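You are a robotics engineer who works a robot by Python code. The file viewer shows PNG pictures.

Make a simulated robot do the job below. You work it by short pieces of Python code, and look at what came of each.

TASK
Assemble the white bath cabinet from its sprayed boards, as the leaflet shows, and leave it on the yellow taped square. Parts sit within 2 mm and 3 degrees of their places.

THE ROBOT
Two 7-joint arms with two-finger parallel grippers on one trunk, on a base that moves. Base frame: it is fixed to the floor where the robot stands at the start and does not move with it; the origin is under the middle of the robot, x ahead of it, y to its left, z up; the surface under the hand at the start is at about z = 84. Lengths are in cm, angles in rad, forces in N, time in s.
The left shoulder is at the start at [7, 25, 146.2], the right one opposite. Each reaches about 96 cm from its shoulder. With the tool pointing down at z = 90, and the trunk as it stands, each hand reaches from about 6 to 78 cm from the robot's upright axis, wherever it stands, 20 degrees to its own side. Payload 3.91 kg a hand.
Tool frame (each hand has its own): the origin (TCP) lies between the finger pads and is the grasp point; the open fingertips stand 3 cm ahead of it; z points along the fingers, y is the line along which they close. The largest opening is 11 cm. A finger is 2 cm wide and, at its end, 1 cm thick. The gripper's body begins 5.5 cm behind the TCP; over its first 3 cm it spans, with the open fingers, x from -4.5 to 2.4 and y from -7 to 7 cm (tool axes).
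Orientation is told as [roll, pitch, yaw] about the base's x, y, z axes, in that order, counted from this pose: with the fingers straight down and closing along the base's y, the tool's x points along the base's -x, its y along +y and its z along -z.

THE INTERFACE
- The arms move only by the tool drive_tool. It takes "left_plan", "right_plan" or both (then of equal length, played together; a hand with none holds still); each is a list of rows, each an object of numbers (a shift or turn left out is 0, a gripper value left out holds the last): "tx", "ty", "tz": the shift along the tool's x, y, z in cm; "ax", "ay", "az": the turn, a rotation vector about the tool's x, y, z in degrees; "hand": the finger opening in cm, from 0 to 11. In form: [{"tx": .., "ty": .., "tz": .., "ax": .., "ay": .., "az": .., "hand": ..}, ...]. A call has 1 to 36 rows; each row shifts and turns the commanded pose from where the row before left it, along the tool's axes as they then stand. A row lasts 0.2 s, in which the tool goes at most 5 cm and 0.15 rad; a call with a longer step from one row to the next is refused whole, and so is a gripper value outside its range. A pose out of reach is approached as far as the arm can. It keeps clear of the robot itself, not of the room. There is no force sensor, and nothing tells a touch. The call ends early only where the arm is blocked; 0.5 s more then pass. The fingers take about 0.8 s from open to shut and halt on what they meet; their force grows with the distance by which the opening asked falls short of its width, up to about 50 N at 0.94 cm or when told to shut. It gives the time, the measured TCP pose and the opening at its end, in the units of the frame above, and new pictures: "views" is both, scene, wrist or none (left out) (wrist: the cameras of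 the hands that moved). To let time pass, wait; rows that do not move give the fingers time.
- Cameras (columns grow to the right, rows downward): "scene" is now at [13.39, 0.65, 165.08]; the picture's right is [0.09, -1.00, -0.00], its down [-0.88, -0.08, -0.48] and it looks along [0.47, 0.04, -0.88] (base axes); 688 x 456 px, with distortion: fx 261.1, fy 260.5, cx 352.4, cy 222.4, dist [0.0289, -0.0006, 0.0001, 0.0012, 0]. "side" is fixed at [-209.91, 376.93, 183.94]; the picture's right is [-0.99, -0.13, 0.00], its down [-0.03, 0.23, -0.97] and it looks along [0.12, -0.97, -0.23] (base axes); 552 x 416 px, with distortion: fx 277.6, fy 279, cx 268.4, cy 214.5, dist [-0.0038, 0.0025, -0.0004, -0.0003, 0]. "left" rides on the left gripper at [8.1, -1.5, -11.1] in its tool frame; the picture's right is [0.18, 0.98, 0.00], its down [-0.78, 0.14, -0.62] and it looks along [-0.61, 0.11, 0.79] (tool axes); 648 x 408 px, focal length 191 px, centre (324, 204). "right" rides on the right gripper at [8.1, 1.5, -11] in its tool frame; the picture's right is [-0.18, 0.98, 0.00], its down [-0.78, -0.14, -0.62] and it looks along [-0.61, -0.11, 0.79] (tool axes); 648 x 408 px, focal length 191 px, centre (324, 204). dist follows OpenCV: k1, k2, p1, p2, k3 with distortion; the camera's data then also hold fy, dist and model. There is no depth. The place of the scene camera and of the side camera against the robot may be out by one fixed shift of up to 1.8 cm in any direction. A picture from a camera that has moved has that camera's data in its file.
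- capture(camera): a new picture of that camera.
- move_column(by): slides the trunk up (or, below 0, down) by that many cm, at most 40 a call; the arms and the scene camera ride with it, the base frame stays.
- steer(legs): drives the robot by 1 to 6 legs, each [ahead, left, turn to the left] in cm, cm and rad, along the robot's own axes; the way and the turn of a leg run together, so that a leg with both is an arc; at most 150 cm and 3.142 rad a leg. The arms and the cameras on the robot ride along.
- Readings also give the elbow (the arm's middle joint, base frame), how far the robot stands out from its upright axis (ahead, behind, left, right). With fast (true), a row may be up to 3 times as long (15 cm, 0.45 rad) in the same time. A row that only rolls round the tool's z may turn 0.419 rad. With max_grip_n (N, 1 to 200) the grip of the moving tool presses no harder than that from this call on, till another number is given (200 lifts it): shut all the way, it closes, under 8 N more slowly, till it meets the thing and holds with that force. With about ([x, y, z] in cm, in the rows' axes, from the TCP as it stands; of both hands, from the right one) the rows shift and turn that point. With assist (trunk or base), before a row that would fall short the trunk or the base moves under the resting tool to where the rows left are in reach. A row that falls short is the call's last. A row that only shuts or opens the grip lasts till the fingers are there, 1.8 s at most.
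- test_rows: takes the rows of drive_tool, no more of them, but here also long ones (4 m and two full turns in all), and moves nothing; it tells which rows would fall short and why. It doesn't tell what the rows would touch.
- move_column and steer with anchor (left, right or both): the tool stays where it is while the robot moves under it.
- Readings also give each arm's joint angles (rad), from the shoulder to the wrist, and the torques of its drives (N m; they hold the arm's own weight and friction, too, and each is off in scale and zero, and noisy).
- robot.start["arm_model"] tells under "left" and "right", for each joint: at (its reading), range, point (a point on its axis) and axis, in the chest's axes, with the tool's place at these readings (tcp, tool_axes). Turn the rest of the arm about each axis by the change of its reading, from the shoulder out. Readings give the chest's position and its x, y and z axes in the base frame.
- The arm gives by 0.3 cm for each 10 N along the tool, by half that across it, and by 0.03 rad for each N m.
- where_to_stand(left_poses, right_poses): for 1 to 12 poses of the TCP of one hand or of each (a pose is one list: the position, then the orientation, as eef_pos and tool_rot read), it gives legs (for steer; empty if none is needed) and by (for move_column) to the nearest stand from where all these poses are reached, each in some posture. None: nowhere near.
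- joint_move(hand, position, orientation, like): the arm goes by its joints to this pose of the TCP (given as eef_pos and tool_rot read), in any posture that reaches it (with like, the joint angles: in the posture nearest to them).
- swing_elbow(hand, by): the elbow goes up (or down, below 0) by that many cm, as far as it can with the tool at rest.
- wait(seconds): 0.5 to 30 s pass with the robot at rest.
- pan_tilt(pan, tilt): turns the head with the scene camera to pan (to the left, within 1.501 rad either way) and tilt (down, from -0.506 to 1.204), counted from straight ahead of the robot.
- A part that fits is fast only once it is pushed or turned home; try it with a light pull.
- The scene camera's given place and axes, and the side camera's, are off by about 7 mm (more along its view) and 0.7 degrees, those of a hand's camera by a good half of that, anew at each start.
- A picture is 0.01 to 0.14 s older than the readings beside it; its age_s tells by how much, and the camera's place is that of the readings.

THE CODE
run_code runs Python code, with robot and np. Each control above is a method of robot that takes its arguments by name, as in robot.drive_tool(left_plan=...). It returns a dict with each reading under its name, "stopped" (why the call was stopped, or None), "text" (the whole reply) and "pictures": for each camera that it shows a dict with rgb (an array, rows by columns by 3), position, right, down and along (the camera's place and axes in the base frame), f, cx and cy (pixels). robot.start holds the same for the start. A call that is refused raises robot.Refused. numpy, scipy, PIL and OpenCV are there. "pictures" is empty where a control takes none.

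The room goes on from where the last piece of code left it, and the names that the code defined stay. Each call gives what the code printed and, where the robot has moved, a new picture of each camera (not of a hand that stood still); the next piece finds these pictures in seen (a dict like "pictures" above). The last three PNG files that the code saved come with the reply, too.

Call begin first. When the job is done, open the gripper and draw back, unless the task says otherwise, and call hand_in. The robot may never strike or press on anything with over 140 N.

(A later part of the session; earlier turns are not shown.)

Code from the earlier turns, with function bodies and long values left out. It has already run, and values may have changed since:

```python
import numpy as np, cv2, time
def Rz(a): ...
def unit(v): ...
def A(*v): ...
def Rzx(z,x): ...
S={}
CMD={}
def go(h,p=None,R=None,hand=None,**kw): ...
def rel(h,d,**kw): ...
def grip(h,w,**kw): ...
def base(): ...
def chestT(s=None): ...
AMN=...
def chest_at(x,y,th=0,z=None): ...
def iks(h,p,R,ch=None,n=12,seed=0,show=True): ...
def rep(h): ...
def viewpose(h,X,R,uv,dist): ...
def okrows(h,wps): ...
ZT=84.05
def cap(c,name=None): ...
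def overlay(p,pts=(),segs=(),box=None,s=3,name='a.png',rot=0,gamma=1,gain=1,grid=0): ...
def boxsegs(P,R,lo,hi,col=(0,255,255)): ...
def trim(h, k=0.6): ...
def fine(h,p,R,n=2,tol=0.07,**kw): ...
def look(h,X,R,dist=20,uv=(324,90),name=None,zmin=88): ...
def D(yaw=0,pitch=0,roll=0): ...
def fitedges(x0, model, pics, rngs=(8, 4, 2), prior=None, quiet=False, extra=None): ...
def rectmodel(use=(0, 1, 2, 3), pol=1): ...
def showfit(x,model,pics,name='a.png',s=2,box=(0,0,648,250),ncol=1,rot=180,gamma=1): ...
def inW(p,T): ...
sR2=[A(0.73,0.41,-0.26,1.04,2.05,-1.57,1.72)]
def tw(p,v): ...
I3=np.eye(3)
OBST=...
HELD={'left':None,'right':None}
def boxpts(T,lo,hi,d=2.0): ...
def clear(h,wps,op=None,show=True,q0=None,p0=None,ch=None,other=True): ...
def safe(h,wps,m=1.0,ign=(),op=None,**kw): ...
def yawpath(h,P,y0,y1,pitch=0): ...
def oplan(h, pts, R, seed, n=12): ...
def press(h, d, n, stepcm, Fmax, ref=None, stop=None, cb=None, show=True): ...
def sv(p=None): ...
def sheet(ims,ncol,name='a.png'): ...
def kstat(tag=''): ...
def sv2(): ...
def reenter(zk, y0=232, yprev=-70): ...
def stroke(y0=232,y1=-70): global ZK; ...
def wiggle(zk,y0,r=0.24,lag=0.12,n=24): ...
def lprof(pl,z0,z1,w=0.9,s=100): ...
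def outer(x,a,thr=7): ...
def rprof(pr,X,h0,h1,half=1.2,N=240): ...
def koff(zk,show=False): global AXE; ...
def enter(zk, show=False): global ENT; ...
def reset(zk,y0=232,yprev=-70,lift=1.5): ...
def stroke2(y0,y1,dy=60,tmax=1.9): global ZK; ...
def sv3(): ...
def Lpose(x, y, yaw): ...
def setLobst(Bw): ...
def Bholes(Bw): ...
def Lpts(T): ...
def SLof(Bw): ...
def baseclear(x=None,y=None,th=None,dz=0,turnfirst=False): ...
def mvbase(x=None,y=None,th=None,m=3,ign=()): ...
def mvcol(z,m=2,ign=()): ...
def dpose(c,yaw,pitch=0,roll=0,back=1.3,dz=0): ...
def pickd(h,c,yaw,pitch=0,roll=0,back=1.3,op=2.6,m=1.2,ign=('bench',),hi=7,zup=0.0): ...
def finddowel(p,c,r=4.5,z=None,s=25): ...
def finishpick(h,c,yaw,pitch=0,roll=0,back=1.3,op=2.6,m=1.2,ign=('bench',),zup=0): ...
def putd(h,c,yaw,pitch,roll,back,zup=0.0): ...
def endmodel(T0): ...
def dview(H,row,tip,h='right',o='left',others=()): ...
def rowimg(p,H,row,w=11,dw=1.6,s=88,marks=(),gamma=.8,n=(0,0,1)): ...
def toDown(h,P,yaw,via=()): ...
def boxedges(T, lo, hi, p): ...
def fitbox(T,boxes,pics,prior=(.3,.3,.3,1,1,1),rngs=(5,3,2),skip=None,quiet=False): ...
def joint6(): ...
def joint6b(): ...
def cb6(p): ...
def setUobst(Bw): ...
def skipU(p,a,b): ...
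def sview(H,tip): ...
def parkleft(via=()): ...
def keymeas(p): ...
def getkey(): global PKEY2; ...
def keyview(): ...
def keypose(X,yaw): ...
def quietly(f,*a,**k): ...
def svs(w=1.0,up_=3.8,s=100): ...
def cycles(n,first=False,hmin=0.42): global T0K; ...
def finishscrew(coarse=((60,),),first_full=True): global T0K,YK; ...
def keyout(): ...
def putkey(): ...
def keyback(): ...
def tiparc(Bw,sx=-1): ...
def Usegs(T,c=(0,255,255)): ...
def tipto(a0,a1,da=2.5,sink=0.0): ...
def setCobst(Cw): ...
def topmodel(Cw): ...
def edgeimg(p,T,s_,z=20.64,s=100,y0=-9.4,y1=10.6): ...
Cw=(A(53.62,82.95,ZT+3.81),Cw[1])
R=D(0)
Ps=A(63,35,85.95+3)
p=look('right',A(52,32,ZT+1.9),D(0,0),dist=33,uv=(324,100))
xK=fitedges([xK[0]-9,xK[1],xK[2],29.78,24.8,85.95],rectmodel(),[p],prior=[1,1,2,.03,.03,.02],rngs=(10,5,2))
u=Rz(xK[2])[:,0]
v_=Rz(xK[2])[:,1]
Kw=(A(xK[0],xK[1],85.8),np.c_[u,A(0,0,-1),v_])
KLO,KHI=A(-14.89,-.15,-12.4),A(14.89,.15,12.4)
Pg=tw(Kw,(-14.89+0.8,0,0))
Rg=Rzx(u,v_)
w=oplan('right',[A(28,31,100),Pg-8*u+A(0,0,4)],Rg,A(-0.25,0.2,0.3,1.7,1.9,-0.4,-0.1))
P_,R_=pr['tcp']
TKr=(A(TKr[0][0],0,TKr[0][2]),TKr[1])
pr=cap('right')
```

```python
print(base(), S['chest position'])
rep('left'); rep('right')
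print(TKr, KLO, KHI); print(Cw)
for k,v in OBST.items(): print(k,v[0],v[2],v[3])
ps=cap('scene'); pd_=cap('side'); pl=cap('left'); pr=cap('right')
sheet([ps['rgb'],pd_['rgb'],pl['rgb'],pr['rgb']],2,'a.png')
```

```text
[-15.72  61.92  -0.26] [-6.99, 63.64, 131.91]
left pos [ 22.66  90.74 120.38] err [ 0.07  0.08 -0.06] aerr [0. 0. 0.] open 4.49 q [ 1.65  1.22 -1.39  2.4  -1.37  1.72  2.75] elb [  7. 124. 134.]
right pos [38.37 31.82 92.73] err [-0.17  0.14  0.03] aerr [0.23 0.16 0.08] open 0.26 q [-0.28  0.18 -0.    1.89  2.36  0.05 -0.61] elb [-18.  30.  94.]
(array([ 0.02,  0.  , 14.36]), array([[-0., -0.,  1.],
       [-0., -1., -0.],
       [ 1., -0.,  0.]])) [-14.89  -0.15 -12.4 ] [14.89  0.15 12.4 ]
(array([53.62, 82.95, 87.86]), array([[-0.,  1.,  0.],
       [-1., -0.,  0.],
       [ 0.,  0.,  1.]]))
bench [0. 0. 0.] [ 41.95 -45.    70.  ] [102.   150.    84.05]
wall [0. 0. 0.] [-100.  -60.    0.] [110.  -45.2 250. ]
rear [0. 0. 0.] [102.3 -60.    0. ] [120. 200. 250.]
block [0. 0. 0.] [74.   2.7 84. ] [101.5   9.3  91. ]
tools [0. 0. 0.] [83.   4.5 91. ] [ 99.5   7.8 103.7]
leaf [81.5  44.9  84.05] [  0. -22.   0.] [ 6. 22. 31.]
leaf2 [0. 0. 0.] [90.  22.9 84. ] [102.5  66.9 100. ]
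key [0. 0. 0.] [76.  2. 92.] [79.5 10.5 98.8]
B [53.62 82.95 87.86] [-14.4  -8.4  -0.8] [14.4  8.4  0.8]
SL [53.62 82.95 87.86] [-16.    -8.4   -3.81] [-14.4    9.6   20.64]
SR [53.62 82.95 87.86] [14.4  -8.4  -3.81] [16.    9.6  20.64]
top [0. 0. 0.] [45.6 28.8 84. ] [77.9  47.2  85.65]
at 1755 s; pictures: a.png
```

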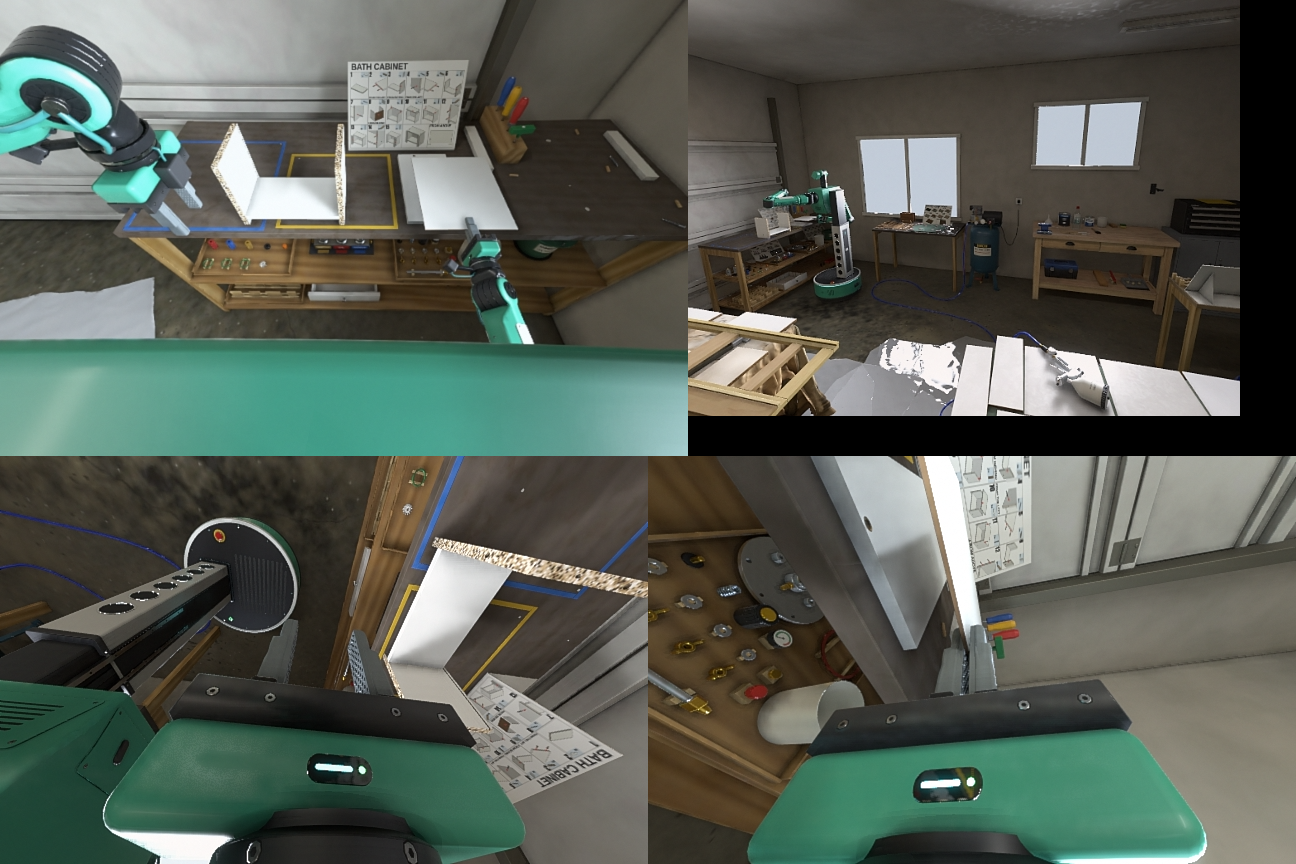

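```python
print(AMN['right']['rng'].T); print(AMN['left']['rng'].T)
RP=Rzx(A(0,1,0),A(0,0,-1)); print(RP)
print(sR2)
ch=chestT()
for P in [A(38,42,108),A(42,40,108)]:
    print(P); iks('right',P,RP,n=16)
print('left handover'); iks('left',A(38,56.4,119),D(90),n=12)
for cz in (132,140,148):
  for bx in (0,6):
    print('left insert',cz,bx); c=chest_at(bx,75,0,cz)
    iks('left',A(62.5,83,133),D(90),ch=c,n=6)
print(robot.start['text'][:1500] if 'text' in robot.start else '')
```

```text
[[-1.15 -0.4  -2.57  0.03 -2.86 -2.01 -3.  ]
 [ 2.97  2.57  2.57  2.51  2.86  2.01  3.  ]]
[[-1.15 -0.4  -2.57  0.03 -2.86 -2.01 -3.  ]
 [ 2.97  2.57  2.57  2.51  2.86  2.01  3.  ]]
[[ 0. -1.  0.]
 [ 0.  0.  1.]
 [-1.  0.  0.]]
[array([ 0.73,  0.41, -0.26,  1.04,  2.05, -1.57,  1.72])]
[ 38.  42. 108.]
[ 0.28  0.48 -0.11  1.67  2.05 -1.43 -1.26] marg 0.58 elb [ 2.48 18.63 98.4 ]
[ 0.85  1.03 -1.23  1.67 -0.21  0.97  1.27] marg 0.84 elb [  7.92   3.74 117.89]
[ 1.52  0.98 -2.16  1.67 -2.77 -1.   -2.34] marg 0.09 elb [ 14.24   4.69 129.74]
[ 42.  40. 108.]
[ 0.38  0.48 -0.13  1.51  2.07 -1.48 -1.3 ] marg 0.52 elb [ 5.95 18.69 99.78]
[ 0.9   0.98 -1.23  1.52 -0.21  1.07  1.29] marg 0.94 elb [ 10.     4.99 117.66]
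[ 1.53  0.93 -2.17  1.51 -2.75 -1.11 -2.29] marg 0.11 elb [ 16.06   6.07 129.84]
left handover
[ 1.85  0.18 -1.75  1.6  -1.3   1.44 -0.18] marg 0.57 elb [ 29.39  92.15 142.44]
[ 1.36  0.12 -1.15  1.6   1.36 -1.96  2.97] marg 0.03 elb [ 30.28  89.95 124.29]
left insert 132 0
[ 2.06  0.37 -1.8   1.4  -1.12  1.61 -0.58] marg 0.39 elb [ 40.63 112.79 149.53]
[ 2.05  0.37 -1.79  1.4   2.02 -1.62  2.56] marg 0.39 elb [ 40.66 112.83 149.45]
left insert 132 6
[ 2.1   0.45 -1.77  1.62 -1.1   1.59 -0.45] marg 0.42 elb [ 44.97 115.58 150.38]
[ 2.14  0.44 -1.83  1.62  2.08 -1.55  2.68] marg 0.33 elb [ 44.32 115.29 151.7 ]
left insert 140 0
[ 1.92  0.41 -1.78  1.49 -1.24  1.54 -0.53] marg 0.47 elb [ 42.28 114.02 152.64]
[ 1.93  0.4  -1.79  1.49  1.91 -1.53  2.61] marg 0.39 elb [ 42.21 113.99 152.88]
left insert 140 6
[ 1.95  0.47 -1.77  1.7  -1.23  1.51 -0.39] marg 0.49 elb [ 46.88 116.55 153.42]
[ 2.01  0.46 -1.84  1.7   1.96 -1.46  2.74] marg 0.27 elb [ 46.27 116.15 155.31]
left insert 148 0
[ 1.77  0.42 -1.76  1.53 -1.38  1.47 -0.49] marg 0.53 elb [ 43.52 114.64 155.25]
[ 1.76  0.42 -1.75  1.53  1.76 -1.48  2.66] marg 0.35 elb [ 43.54 114.69 155.03]
left insert 148 6
[ 1.79  0.49 -1.76  1.75 -1.39  1.46 -0.34] marg 0.55 elb [ 48.35 117.   155.89]
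[ 1.83  0.48 -1.81  1.75  1.78 -1.42  2.79] marg 0.21 elb [ 48.17 116.79 157.07]
clock: 0.0
left_eef_pos: [66.01, 20.81, 117.93]
left_tool_rot: [0.001, 0.002, 0.002]
left_opening: 10.98
left_joint angles: [1.012, 0.524, -0.92, 1.487, 1.045, -1.836, 0.733]
left_joint torques: [27.89, 2.97, 15.05, 2.97, 0.02, -0.16, -0.45]
left_elbow: [37.62, 43.44, 128.3]
right_eef_pos: [56.35, -35.61, 107.7]
right_tool_rot: [0.0, 0.003, -0.001]
right_opening: 11.01
right_joint angles: [0.372, 0.424, -0.129, 1.71, 0.49, -2.009, 0.192]
right_joint torques: [16.87, 7.26, 4.62, 7.33, 0.03, -0.02, 0.04]
right_elbow: [22.05, -41.13, 112.75]
trunk travel left (down, up): [-89.6, 4.3]
robot x, y, heading: [-0.19, 0.04, 0.0]
stands out: [71.6, 29.0, 52.4, 48.5]
chest position: [0.57, -0.02, 146.11]
chest axes: [[1.0, 0.0, -0.0039], [0.0, 1.0, 0.0002], [0.0039, -0.0002, 1.0]]
head pan, tilt: [0.087, 1.07]
at 1755 s; pictures: none, as the robot has not moved
```

```python
safe('right',[(A(38.4,32,108),CMD['right'][1])],m=1.0,step=2.5)
w=oplan('right',[A(38,33,110)],RP,A(0.28,0.48,-0.11,1.67,2.05,-1.43,-1.26),n=12)
clear('right',w); print(okrows('right',w))
wl=yawpath('left',A(24,86,128),270,90)
clear('left',wl); print(okrows('left',wl))
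```

```text
right pos [ 38.1   32.09 108.06] err [-0.3   0.09  0.06] aerr [-0.23 -0.07  0.3 ] open 0.26 q [-0.17  0.59 -0.19  2.25  2.63  0.58 -0.58] elb [-13.  15.  99.]
clear {'held-SR': 3.8} ikerr 0.00 marg 0.29 q [ 0.29  0.66 -0.08  1.59  2.23 -1.5  -1.31]
(True, 'every row is in reach')
clear {} ikerr 0.00 marg 0.10 q [ 1.62  0.99 -1.14  2.27 -1.23  1.91 -0.22]
(True, 'every row is in reach')
at 1757 s; pictures: scene, right, side
```

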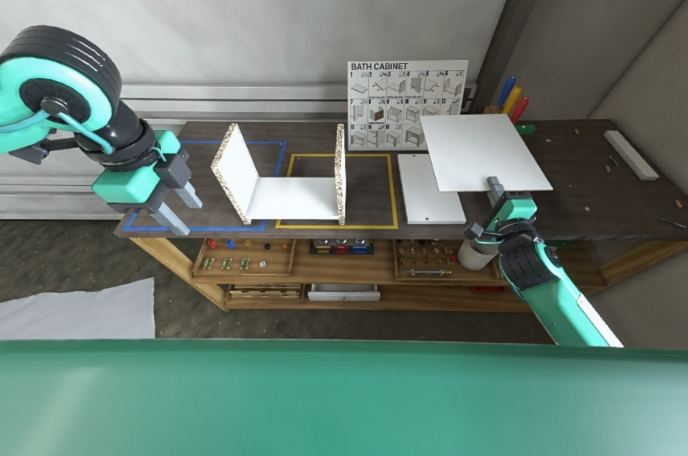

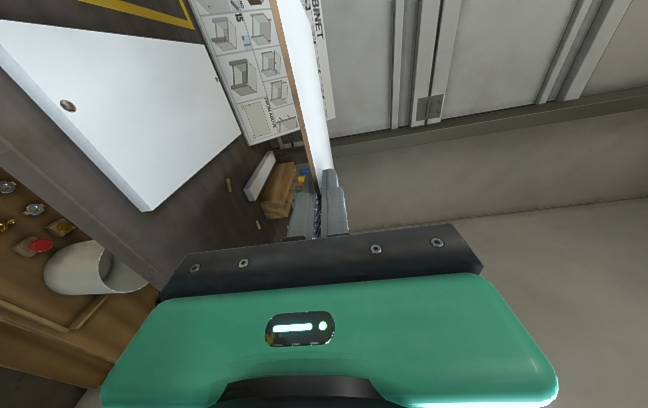

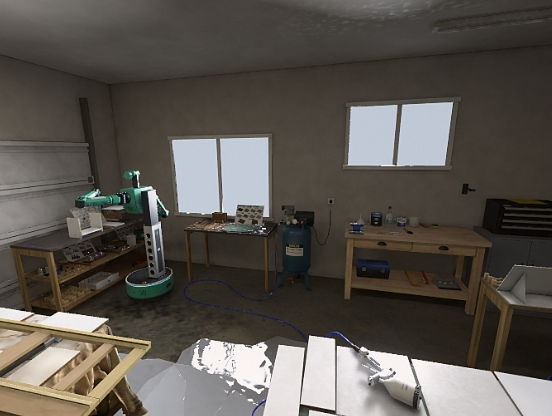

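```python
safe('right',w,m=2.0,step=2.5,astep=5)
safe('left',wl,m=2.0,step=3,astep=8)
ps=cap('scene'); pl=cap('left'); pr=cap('right')
PK=inW(pr,TKr); print(PK)
sg=boxsegs(*PK,KLO,KHI)
sheet([overlay(ps,segs=sg,s=2,name=None),overlay(pl,segs=sg,s=2,name=None)],1,'a.png')
```

```text
right pos [ 37.86  33.   110.11] err [-0.14  0.    0.11] aerr [ 0.32 -0.1  -0.36] open 0.26 q [ 0.27  0.65 -0.05  1.62  2.23 -1.5  -1.3 ] elb [  2.  13. 102.]
left pos [ 24.06  85.98 127.9 ] err [ 0.06 -0.02 -0.1 ] aerr [0.29 0.17 0.03] open 4.49 q [ 1.76  1.02 -1.27  2.28 -1.19  1.85 -0.23] elb [ 13. 120. 136.]
(array([ 38.05,  47.26, 110.18]), array([[ 0.01,  1.  ,  0.  ],
       [ 1.  , -0.01,  0.01],
       [ 0.01,  0.  , -1.  ]]))
at 1770 s; pictures: scene, right, left, side, a.png
```

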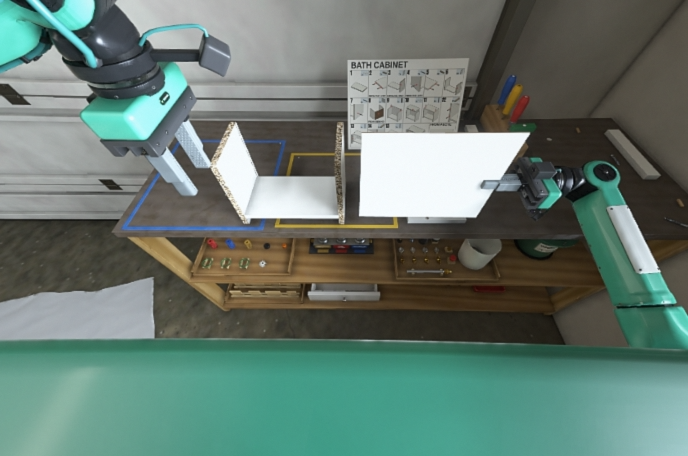

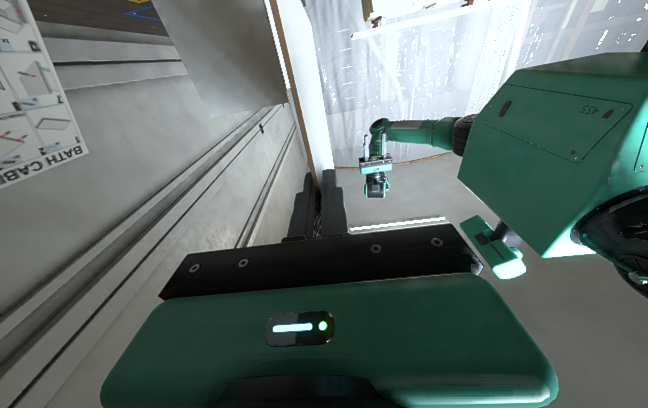

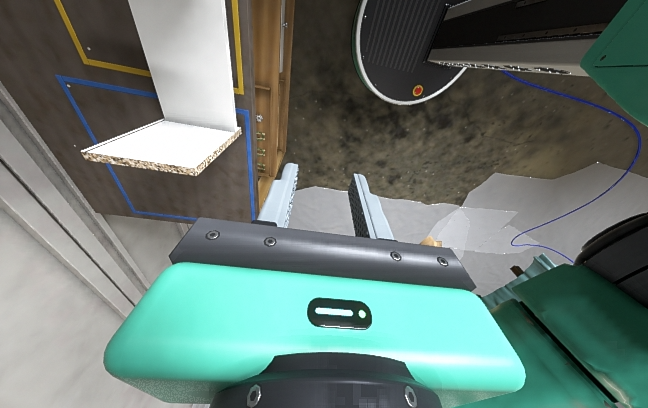

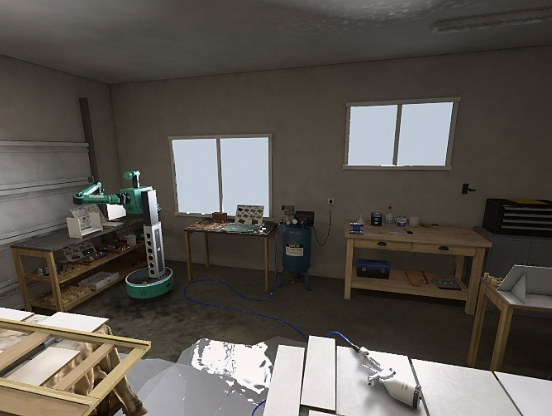

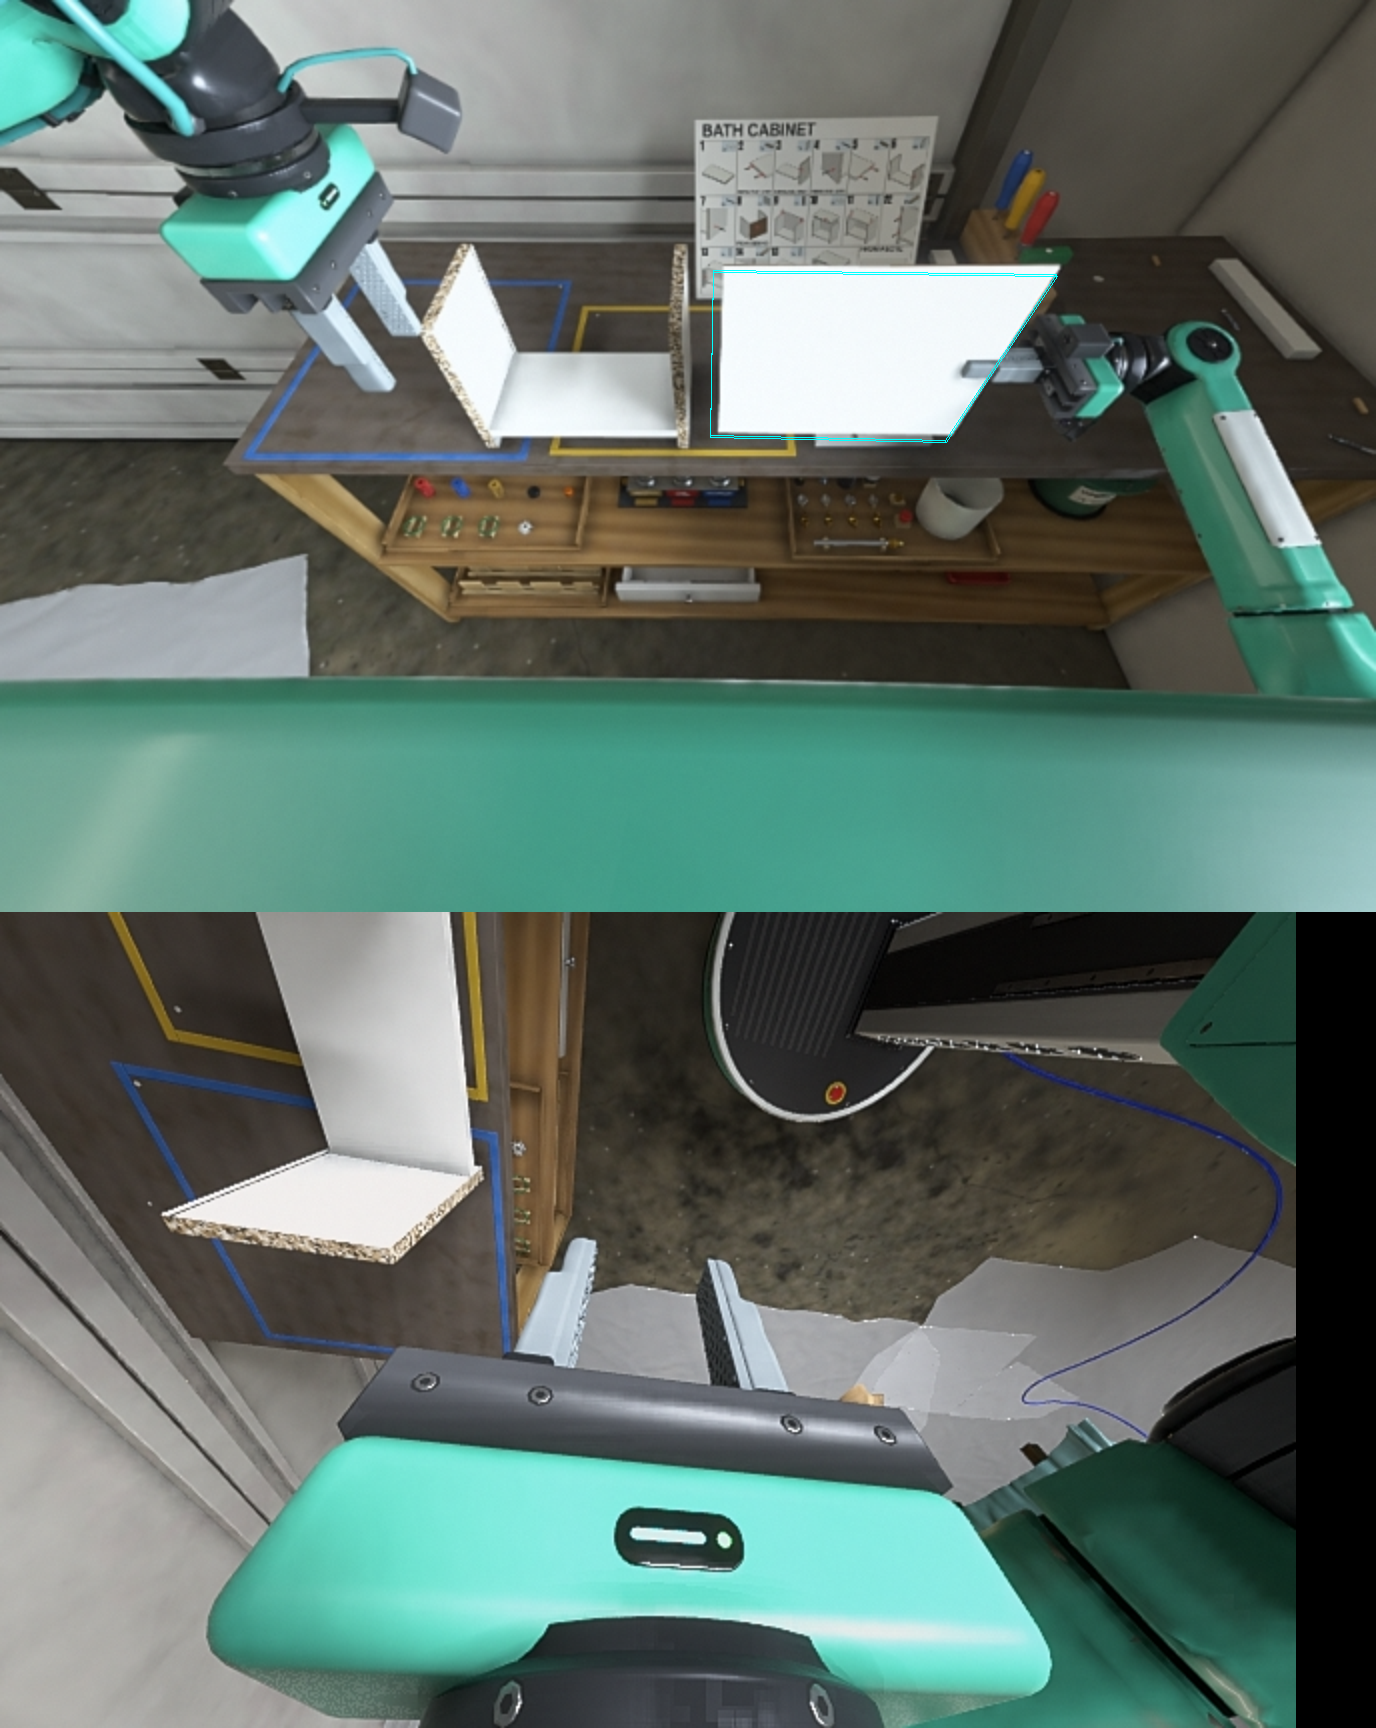

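```python
PT=PK[0]+PK[1]@A(0,0,-12.4); print(PT)
Rg=Rzx(PK[1][:,2],-PK[1][:,0]); print(Rg, D(90))
w=[(A(30,70,131),D(90)),(PT+A(0,0,6),Rg)]
clear('left',w)
safe('left',w,m=1.5,step=3)
pl=cap('left'); pr=cap('right'); ps=cap('scene')
PK=inW(pr,TKr); sg=boxsegs(*PK,KLO,KHI)
sheet([overlay(pl,segs=sg,s=2,name=None),overlay(pr,segs=sg,s=2,name=None)],1,'a.png')
```

```text
[ 37.98  47.19 122.58]
[[-0.01 -1.    0.  ]
 [-1.    0.01  0.01]
 [-0.01 -0.   -1.  ]] [[-0. -1.  0.]
 [-1.  0.  0.]
 [ 0.  0. -1.]]
clear {'oheld': 3.6} ikerr 0.00 marg 0.17 q [ 1.8  -0.06 -1.44  1.31 -1.38  1.74 -0.17]
left pos [ 37.85  47.05 128.88] err [-0.14 -0.15  0.3 ] aerr [ 0.03 -0.12  0.09] open 4.49 q [ 1.84 -0.05 -1.48  1.34 -1.33  1.71 -0.16] elb [ 30.  83. 142.]
at 1774 s; pictures: scene, left, side, a.png
```

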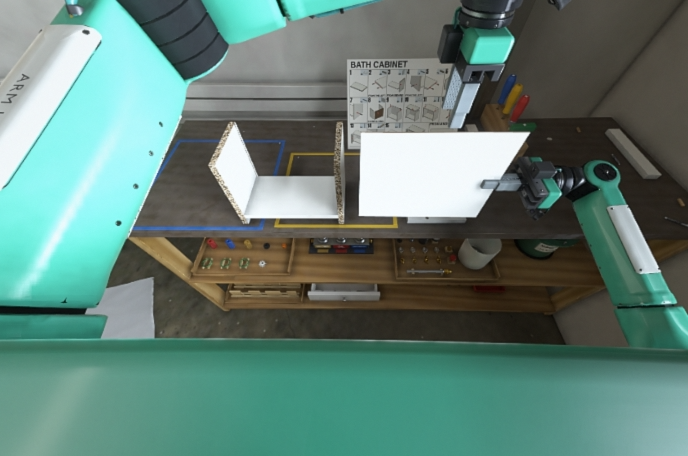

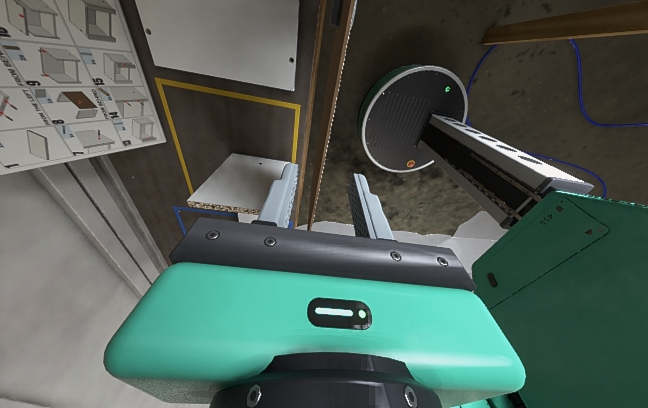

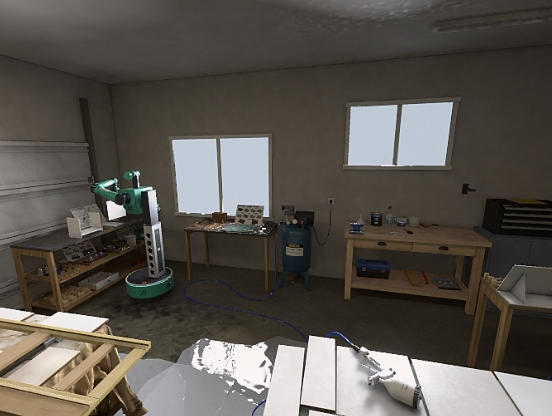

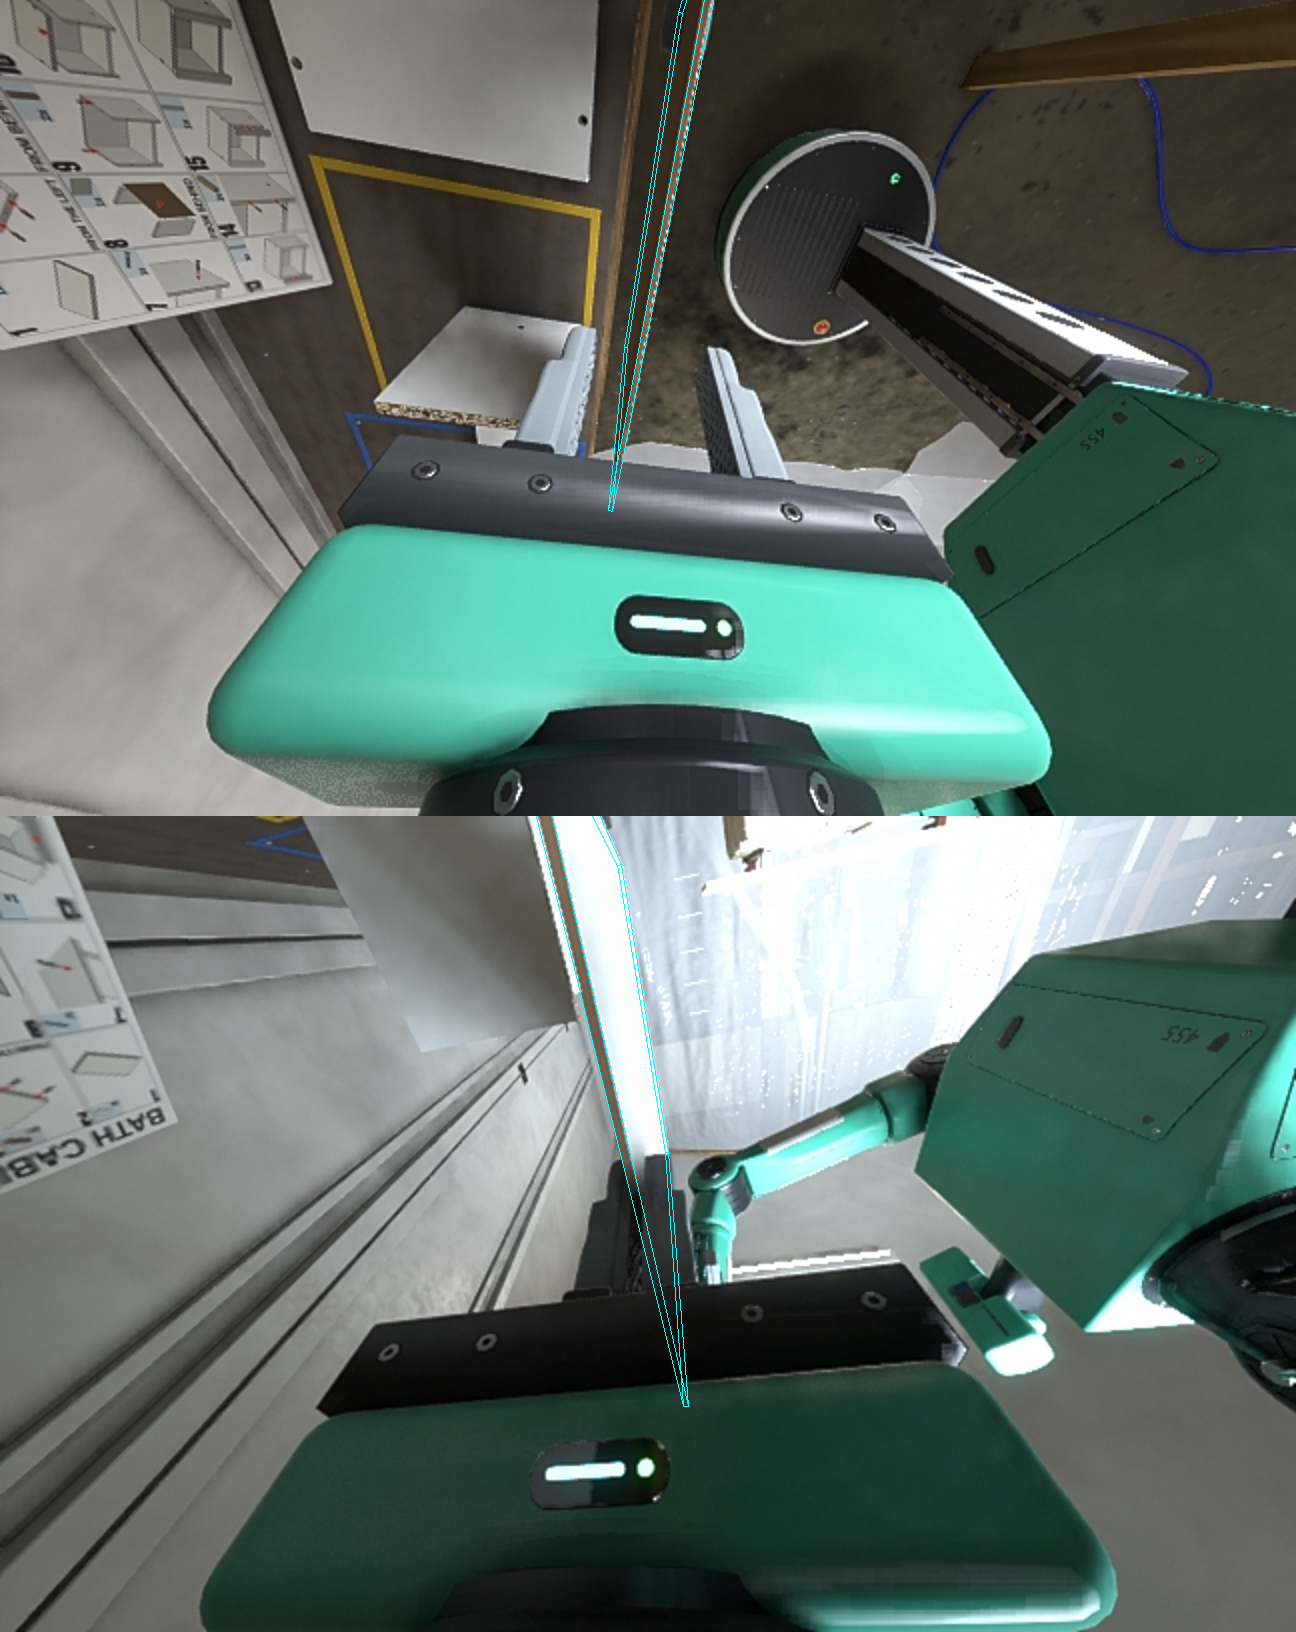

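```python
PG=PT+Rg[:,2]*0.7
go('left',PT+A(0,0,4),Rg,hand=2.6,step=1.5)
fine('left',PG,Rg,step=1.2)
pl=cap('left'); pr=cap('right')
PK=inW(pr,TKr); sg=boxsegs(*PK,KLO,KHI)
print(pl['tcp'][0]-PG, (pl['tcp'][1].T@PK[1]))
overlay(pl,segs=sg,box=(200,0,460,260),s=4,name='a.png')
```

```text
left pos [ 37.99  47.07 126.58] err [ 0.   -0.12 -0.  ] aerr [-0.03 -0.01  0.03] open 2.59 q [ 1.82 -0.04 -1.49  1.35 -1.35  1.69 -0.15] elb [ 30.  83. 141.]
left fine [ 38.03  47.25 121.89] e [0.04 0.05 0.  ] [-0.02  0.05  0.09]
[0.04 0.05 0.  ] [[-1.  0. -0.]
 [-0. -1. -0.]
 [-0. -0.  1.]]
at 1777 s; pictures: scene, left, side, a.png
```

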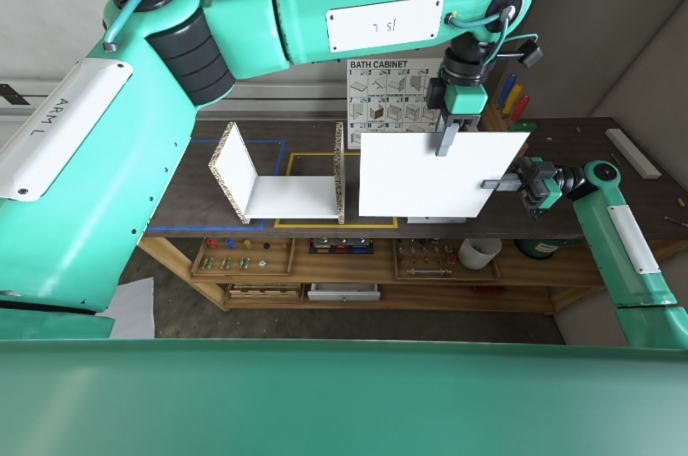

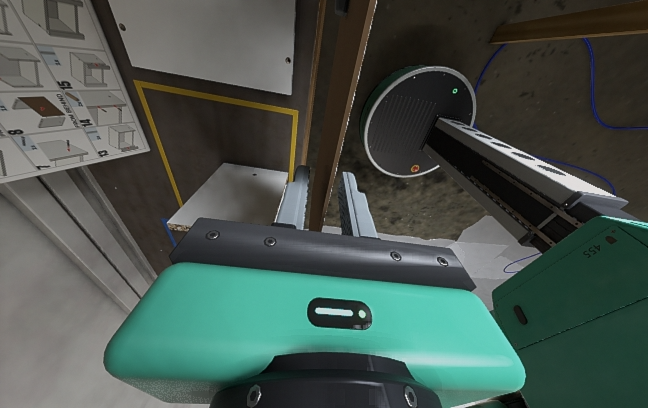

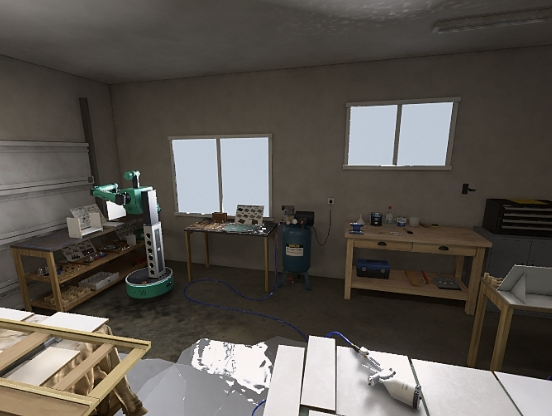

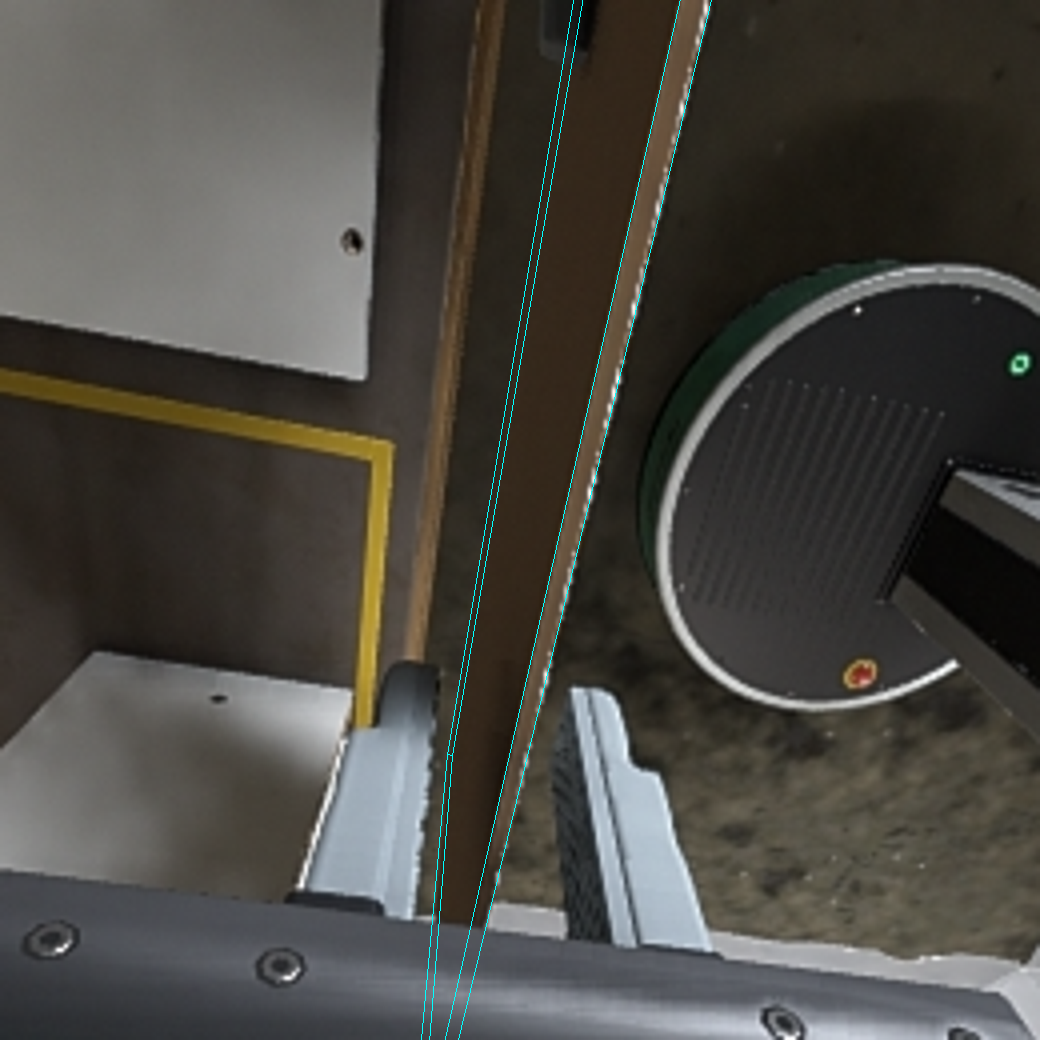

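```python
grip('left',1.0); grip('left',0)
pl=cap('left'); pr=cap('right'); PK=inW(pr,TKr)
Pl,Rl=pl['tcp']; TKl=(Rl.T@(PK[0]-Pl),Rl.T@PK[1]); print(TKl)
grip('right',3.5)
HELD['right']=None; HELD['left']=boxpts(TKl,KLO,KHI)
rel('right',(0,-8,0),step=2)
pl=cap('left'); pr=cap('right'); PK=inW(pl,TKl); sg=boxsegs(*PK,KLO,KHI)
sheet([overlay(pl,segs=sg,box=(200,0,460,260),s=3,name=None),overlay(pr,segs=sg,box=(200,0,460,260),s=3,name=None)],2,'a.png')
```

```text
left opening 0.99
left opening 0.27
(array([ 0.02, -0.06, 11.73]), array([[-1.,  0.,  0.],
       [-0., -1., -0.],
       [ 0., -0.,  1.]]))
right opening 3.44
right pos [ 38.04  24.86 110.06] err [ 0.04 -0.14  0.06] aerr [ 0.37  0.14 -0.31] open 3.44 q [ 0.28  0.74  0.    1.48  2.31 -1.63 -1.36] elb [  1.  10. 104.]
at 1781 s; pictures: scene, right, left, side, a.png
```

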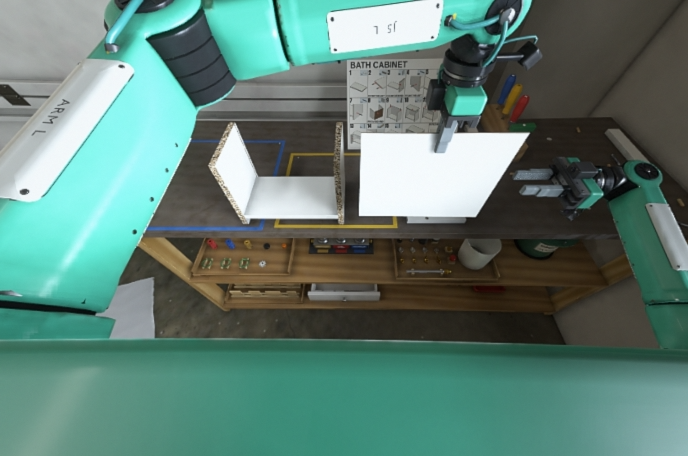

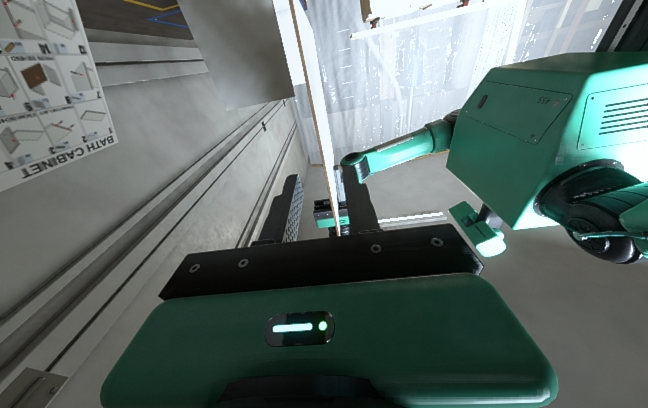

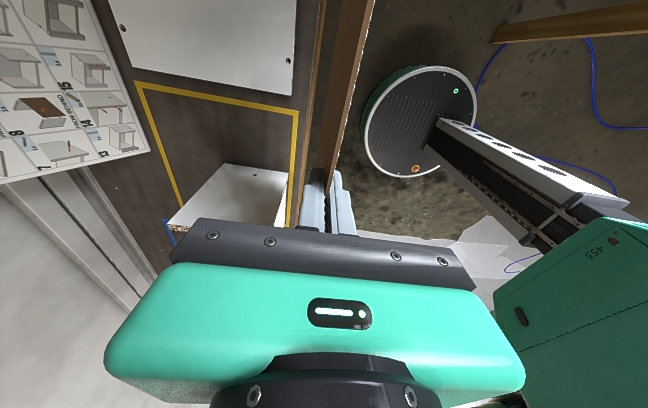

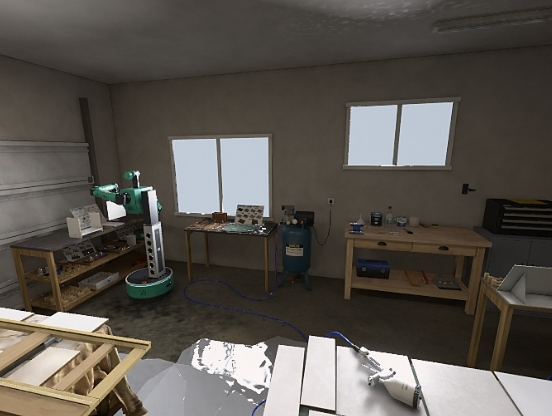

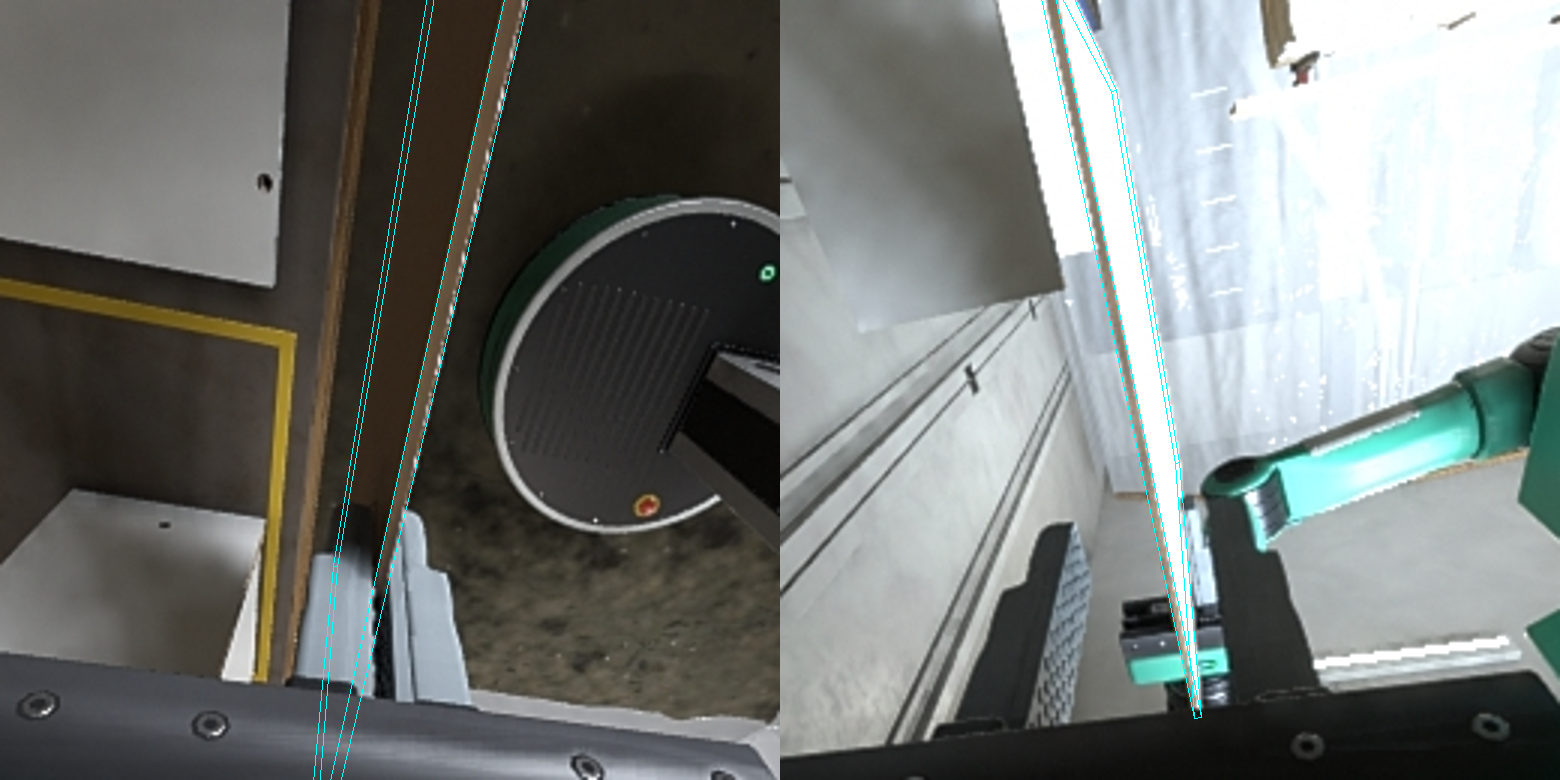

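```python
TKl=(A(0.02,0.0,11.73),TKl[1])
w=[(A(38,50,137.5),D(90)),(A(42,69,137.5),D(90))]
clear('left',w); safe('left',w,m=2,step=3)
def Rview(tilt,yaw=90):
    z=A(np.cos(np.radians(yaw))*np.cos(np.radians(tilt)),np.sin(np.radians(yaw))*np.cos(np.radians(tilt)),-np.sin(np.radians(tilt)))
    x=A(0,0,1)-z*z[2]; return Rzx(z,unit(x))
Rv=Rview(35); print(Rv)
Xc=A(62.48,68.0,108.5)
Pv=viewpose('right',Xc,Rv,(300,90),15); print(Pv)
for bx,by,cz in [(-2,76,138),(3,76,138),(3,70,135)]:
    print(bx,by,cz); iks('right',Pv,Rv,ch=chest_at(bx,by,0,cz),n=8)
```

```text
clear {'held-SR': 5.7, 'held-arm': 5.2} ikerr 0.00 marg 0.12 q [ 1.91  0.4  -1.39  1.5  -1.27  1.89 -0.4 ]
left pos [ 41.91  68.92 137.49] err [-0.09 -0.08 -0.01] aerr [ 0.06 -0.4  -0.42] open 0.27 q [ 2.    0.41 -1.52  1.51 -1.19  1.8  -0.42] elb [ 25. 101. 147.]
[[ 0.    1.    0.  ]
 [ 0.57 -0.    0.82]
 [ 0.82  0.   -0.57]]
[ 62.88  61.12 105.29]
-2 76 138
[ 1.43  0.71 -1.94  1.37 -0.43  0.77 -1.64] marg 0.63 elb [ 35.99  26.28 132.93]
[ 0.91  0.68 -1.07  1.37 -1.17  1.08 -1.27] marg 0.93 elb [ 30.88  27.08 119.17]
[ 0.77  0.6  -0.8   1.37  1.78 -1.22  1.93] marg 0.79 elb [ 29.48  29.57 114.81]
[ 1.68 -0.37  2.42  1.37 -1.32 -1.62  0.53] marg 0.03 elb [ 42.6   64.32 140.9 ]
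3 76 138
[ 1.47  0.8  -2.01  1.56 -0.44  0.65 -1.63] marg 0.56 elb [ 39.    23.74 134.31]
[ 0.81  0.77 -1.02  1.56 -1.23  1.03 -1.18] marg 0.95 elb [ 32.45  24.48 118.28]
[ 0.7   0.71 -0.83  1.56  1.8  -1.14  1.99] marg 0.87 elb [ 31.29  26.23 114.99]
[ 1.77 -0.37  2.53  1.56 -1.38 -1.57  0.38] marg 0.03 elb [ 47.19  64.48 143.93]
3 70 135
[ 1.57  0.69 -2.08  1.61 -0.38  0.55 -1.56] marg 0.49 elb [ 41.85  20.86 134.14]
[ 0.89  0.69 -1.07  1.61 -1.3   0.98 -1.02] marg 0.90 elb [ 35.3   20.79 115.76]
[ 0.82  0.66 -0.96  1.61  1.77 -1.05  2.14] marg 0.86 elb [ 34.55  21.8  113.66]
at 1784 s; pictures: scene, right, left, side
```

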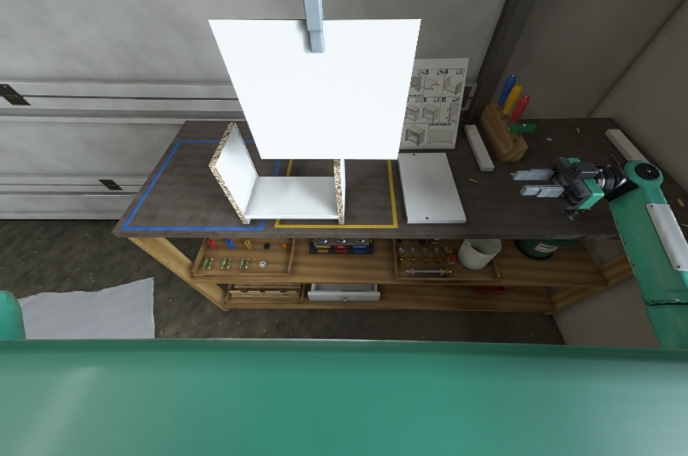

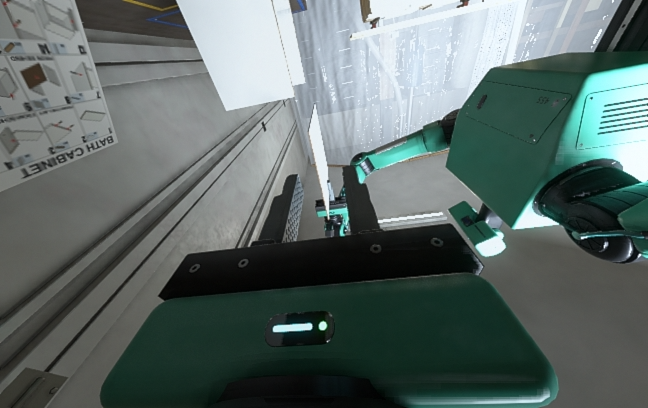

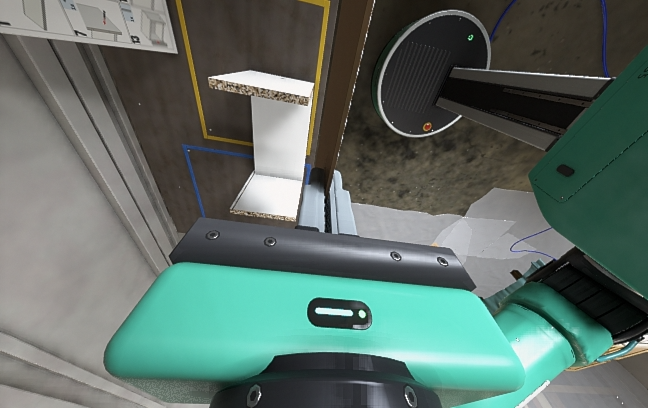

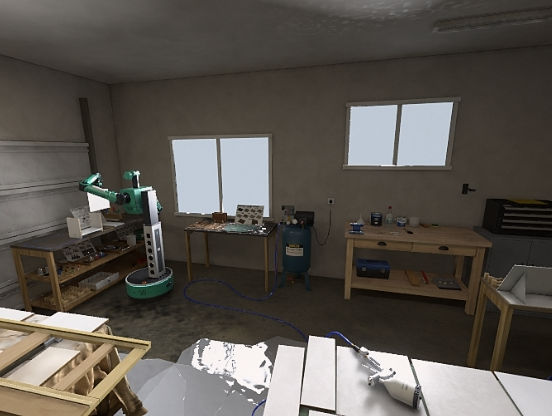

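```python
w=oplan('right',[A(42,32,108)],Rv,A(0.5,0.6,-0.6,1.5,1.9,-1.2,1.9),n=12)
clear('right',w); safe('right',w,m=2,step=3,astep=10,op=1.0)
grip('right',0.6)
mvcol(136)
mvbase(1,75,0)
print(base())
w=[(A(62.48,82.95,135.6),D(90))]
clear('left',w); safe('left',w,m=1.5,step=2.5)
w=[(Pv+A(0,-4,0),Rv)]
clear('right',w); safe('right',w,m=2,step=2.5)
```

```text
clear {} ikerr 0.00 marg 0.38 q [ 0.82  1.04 -0.85  1.61  2.12 -1.26  1.86]
right pos [ 41.86  32.13 107.97] err [-0.14  0.13 -0.03] aerr [ 0.   -0.03 -0.21] open 3.44 q [ 0.8   1.06 -0.83  1.64  2.12 -1.25  1.87] elb [  7.   3. 118.]
right opening 0.53
chest z 135.98
baseW [ 0.75 75.32 -0.32]
[ 0.75 75.32 -0.32]
clear {'held-SL': 3.0, 'held-SR': 3.0} ikerr 0.00 marg 0.23 q [ 1.91  0.41 -1.59  1.46 -1.27  1.72 -0.5 ]
left pos [ 62.62  82.92 135.3 ] err [ 0.14 -0.03 -0.3 ] aerr [-0.11 -0.    0.21] open 0.27 q [ 1.91  0.42 -1.58  1.48 -1.28  1.72 -0.48] elb [ 43. 114. 148.]
clear {} ikerr 0.00 marg 0.78 q [ 0.84  0.77 -0.96  1.49  1.95 -1.13  1.92]
right pos [ 63.12  56.78 105.26] err [ 0.24 -0.34 -0.03] aerr [ 0.12 -0.03 -0.27] open 0.53 q [ 0.83  0.78 -0.94  1.51  1.94 -1.13  1.93] elb [ 30.  23. 117.]
at 1796 s; pictures: scene, right, left, side
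```

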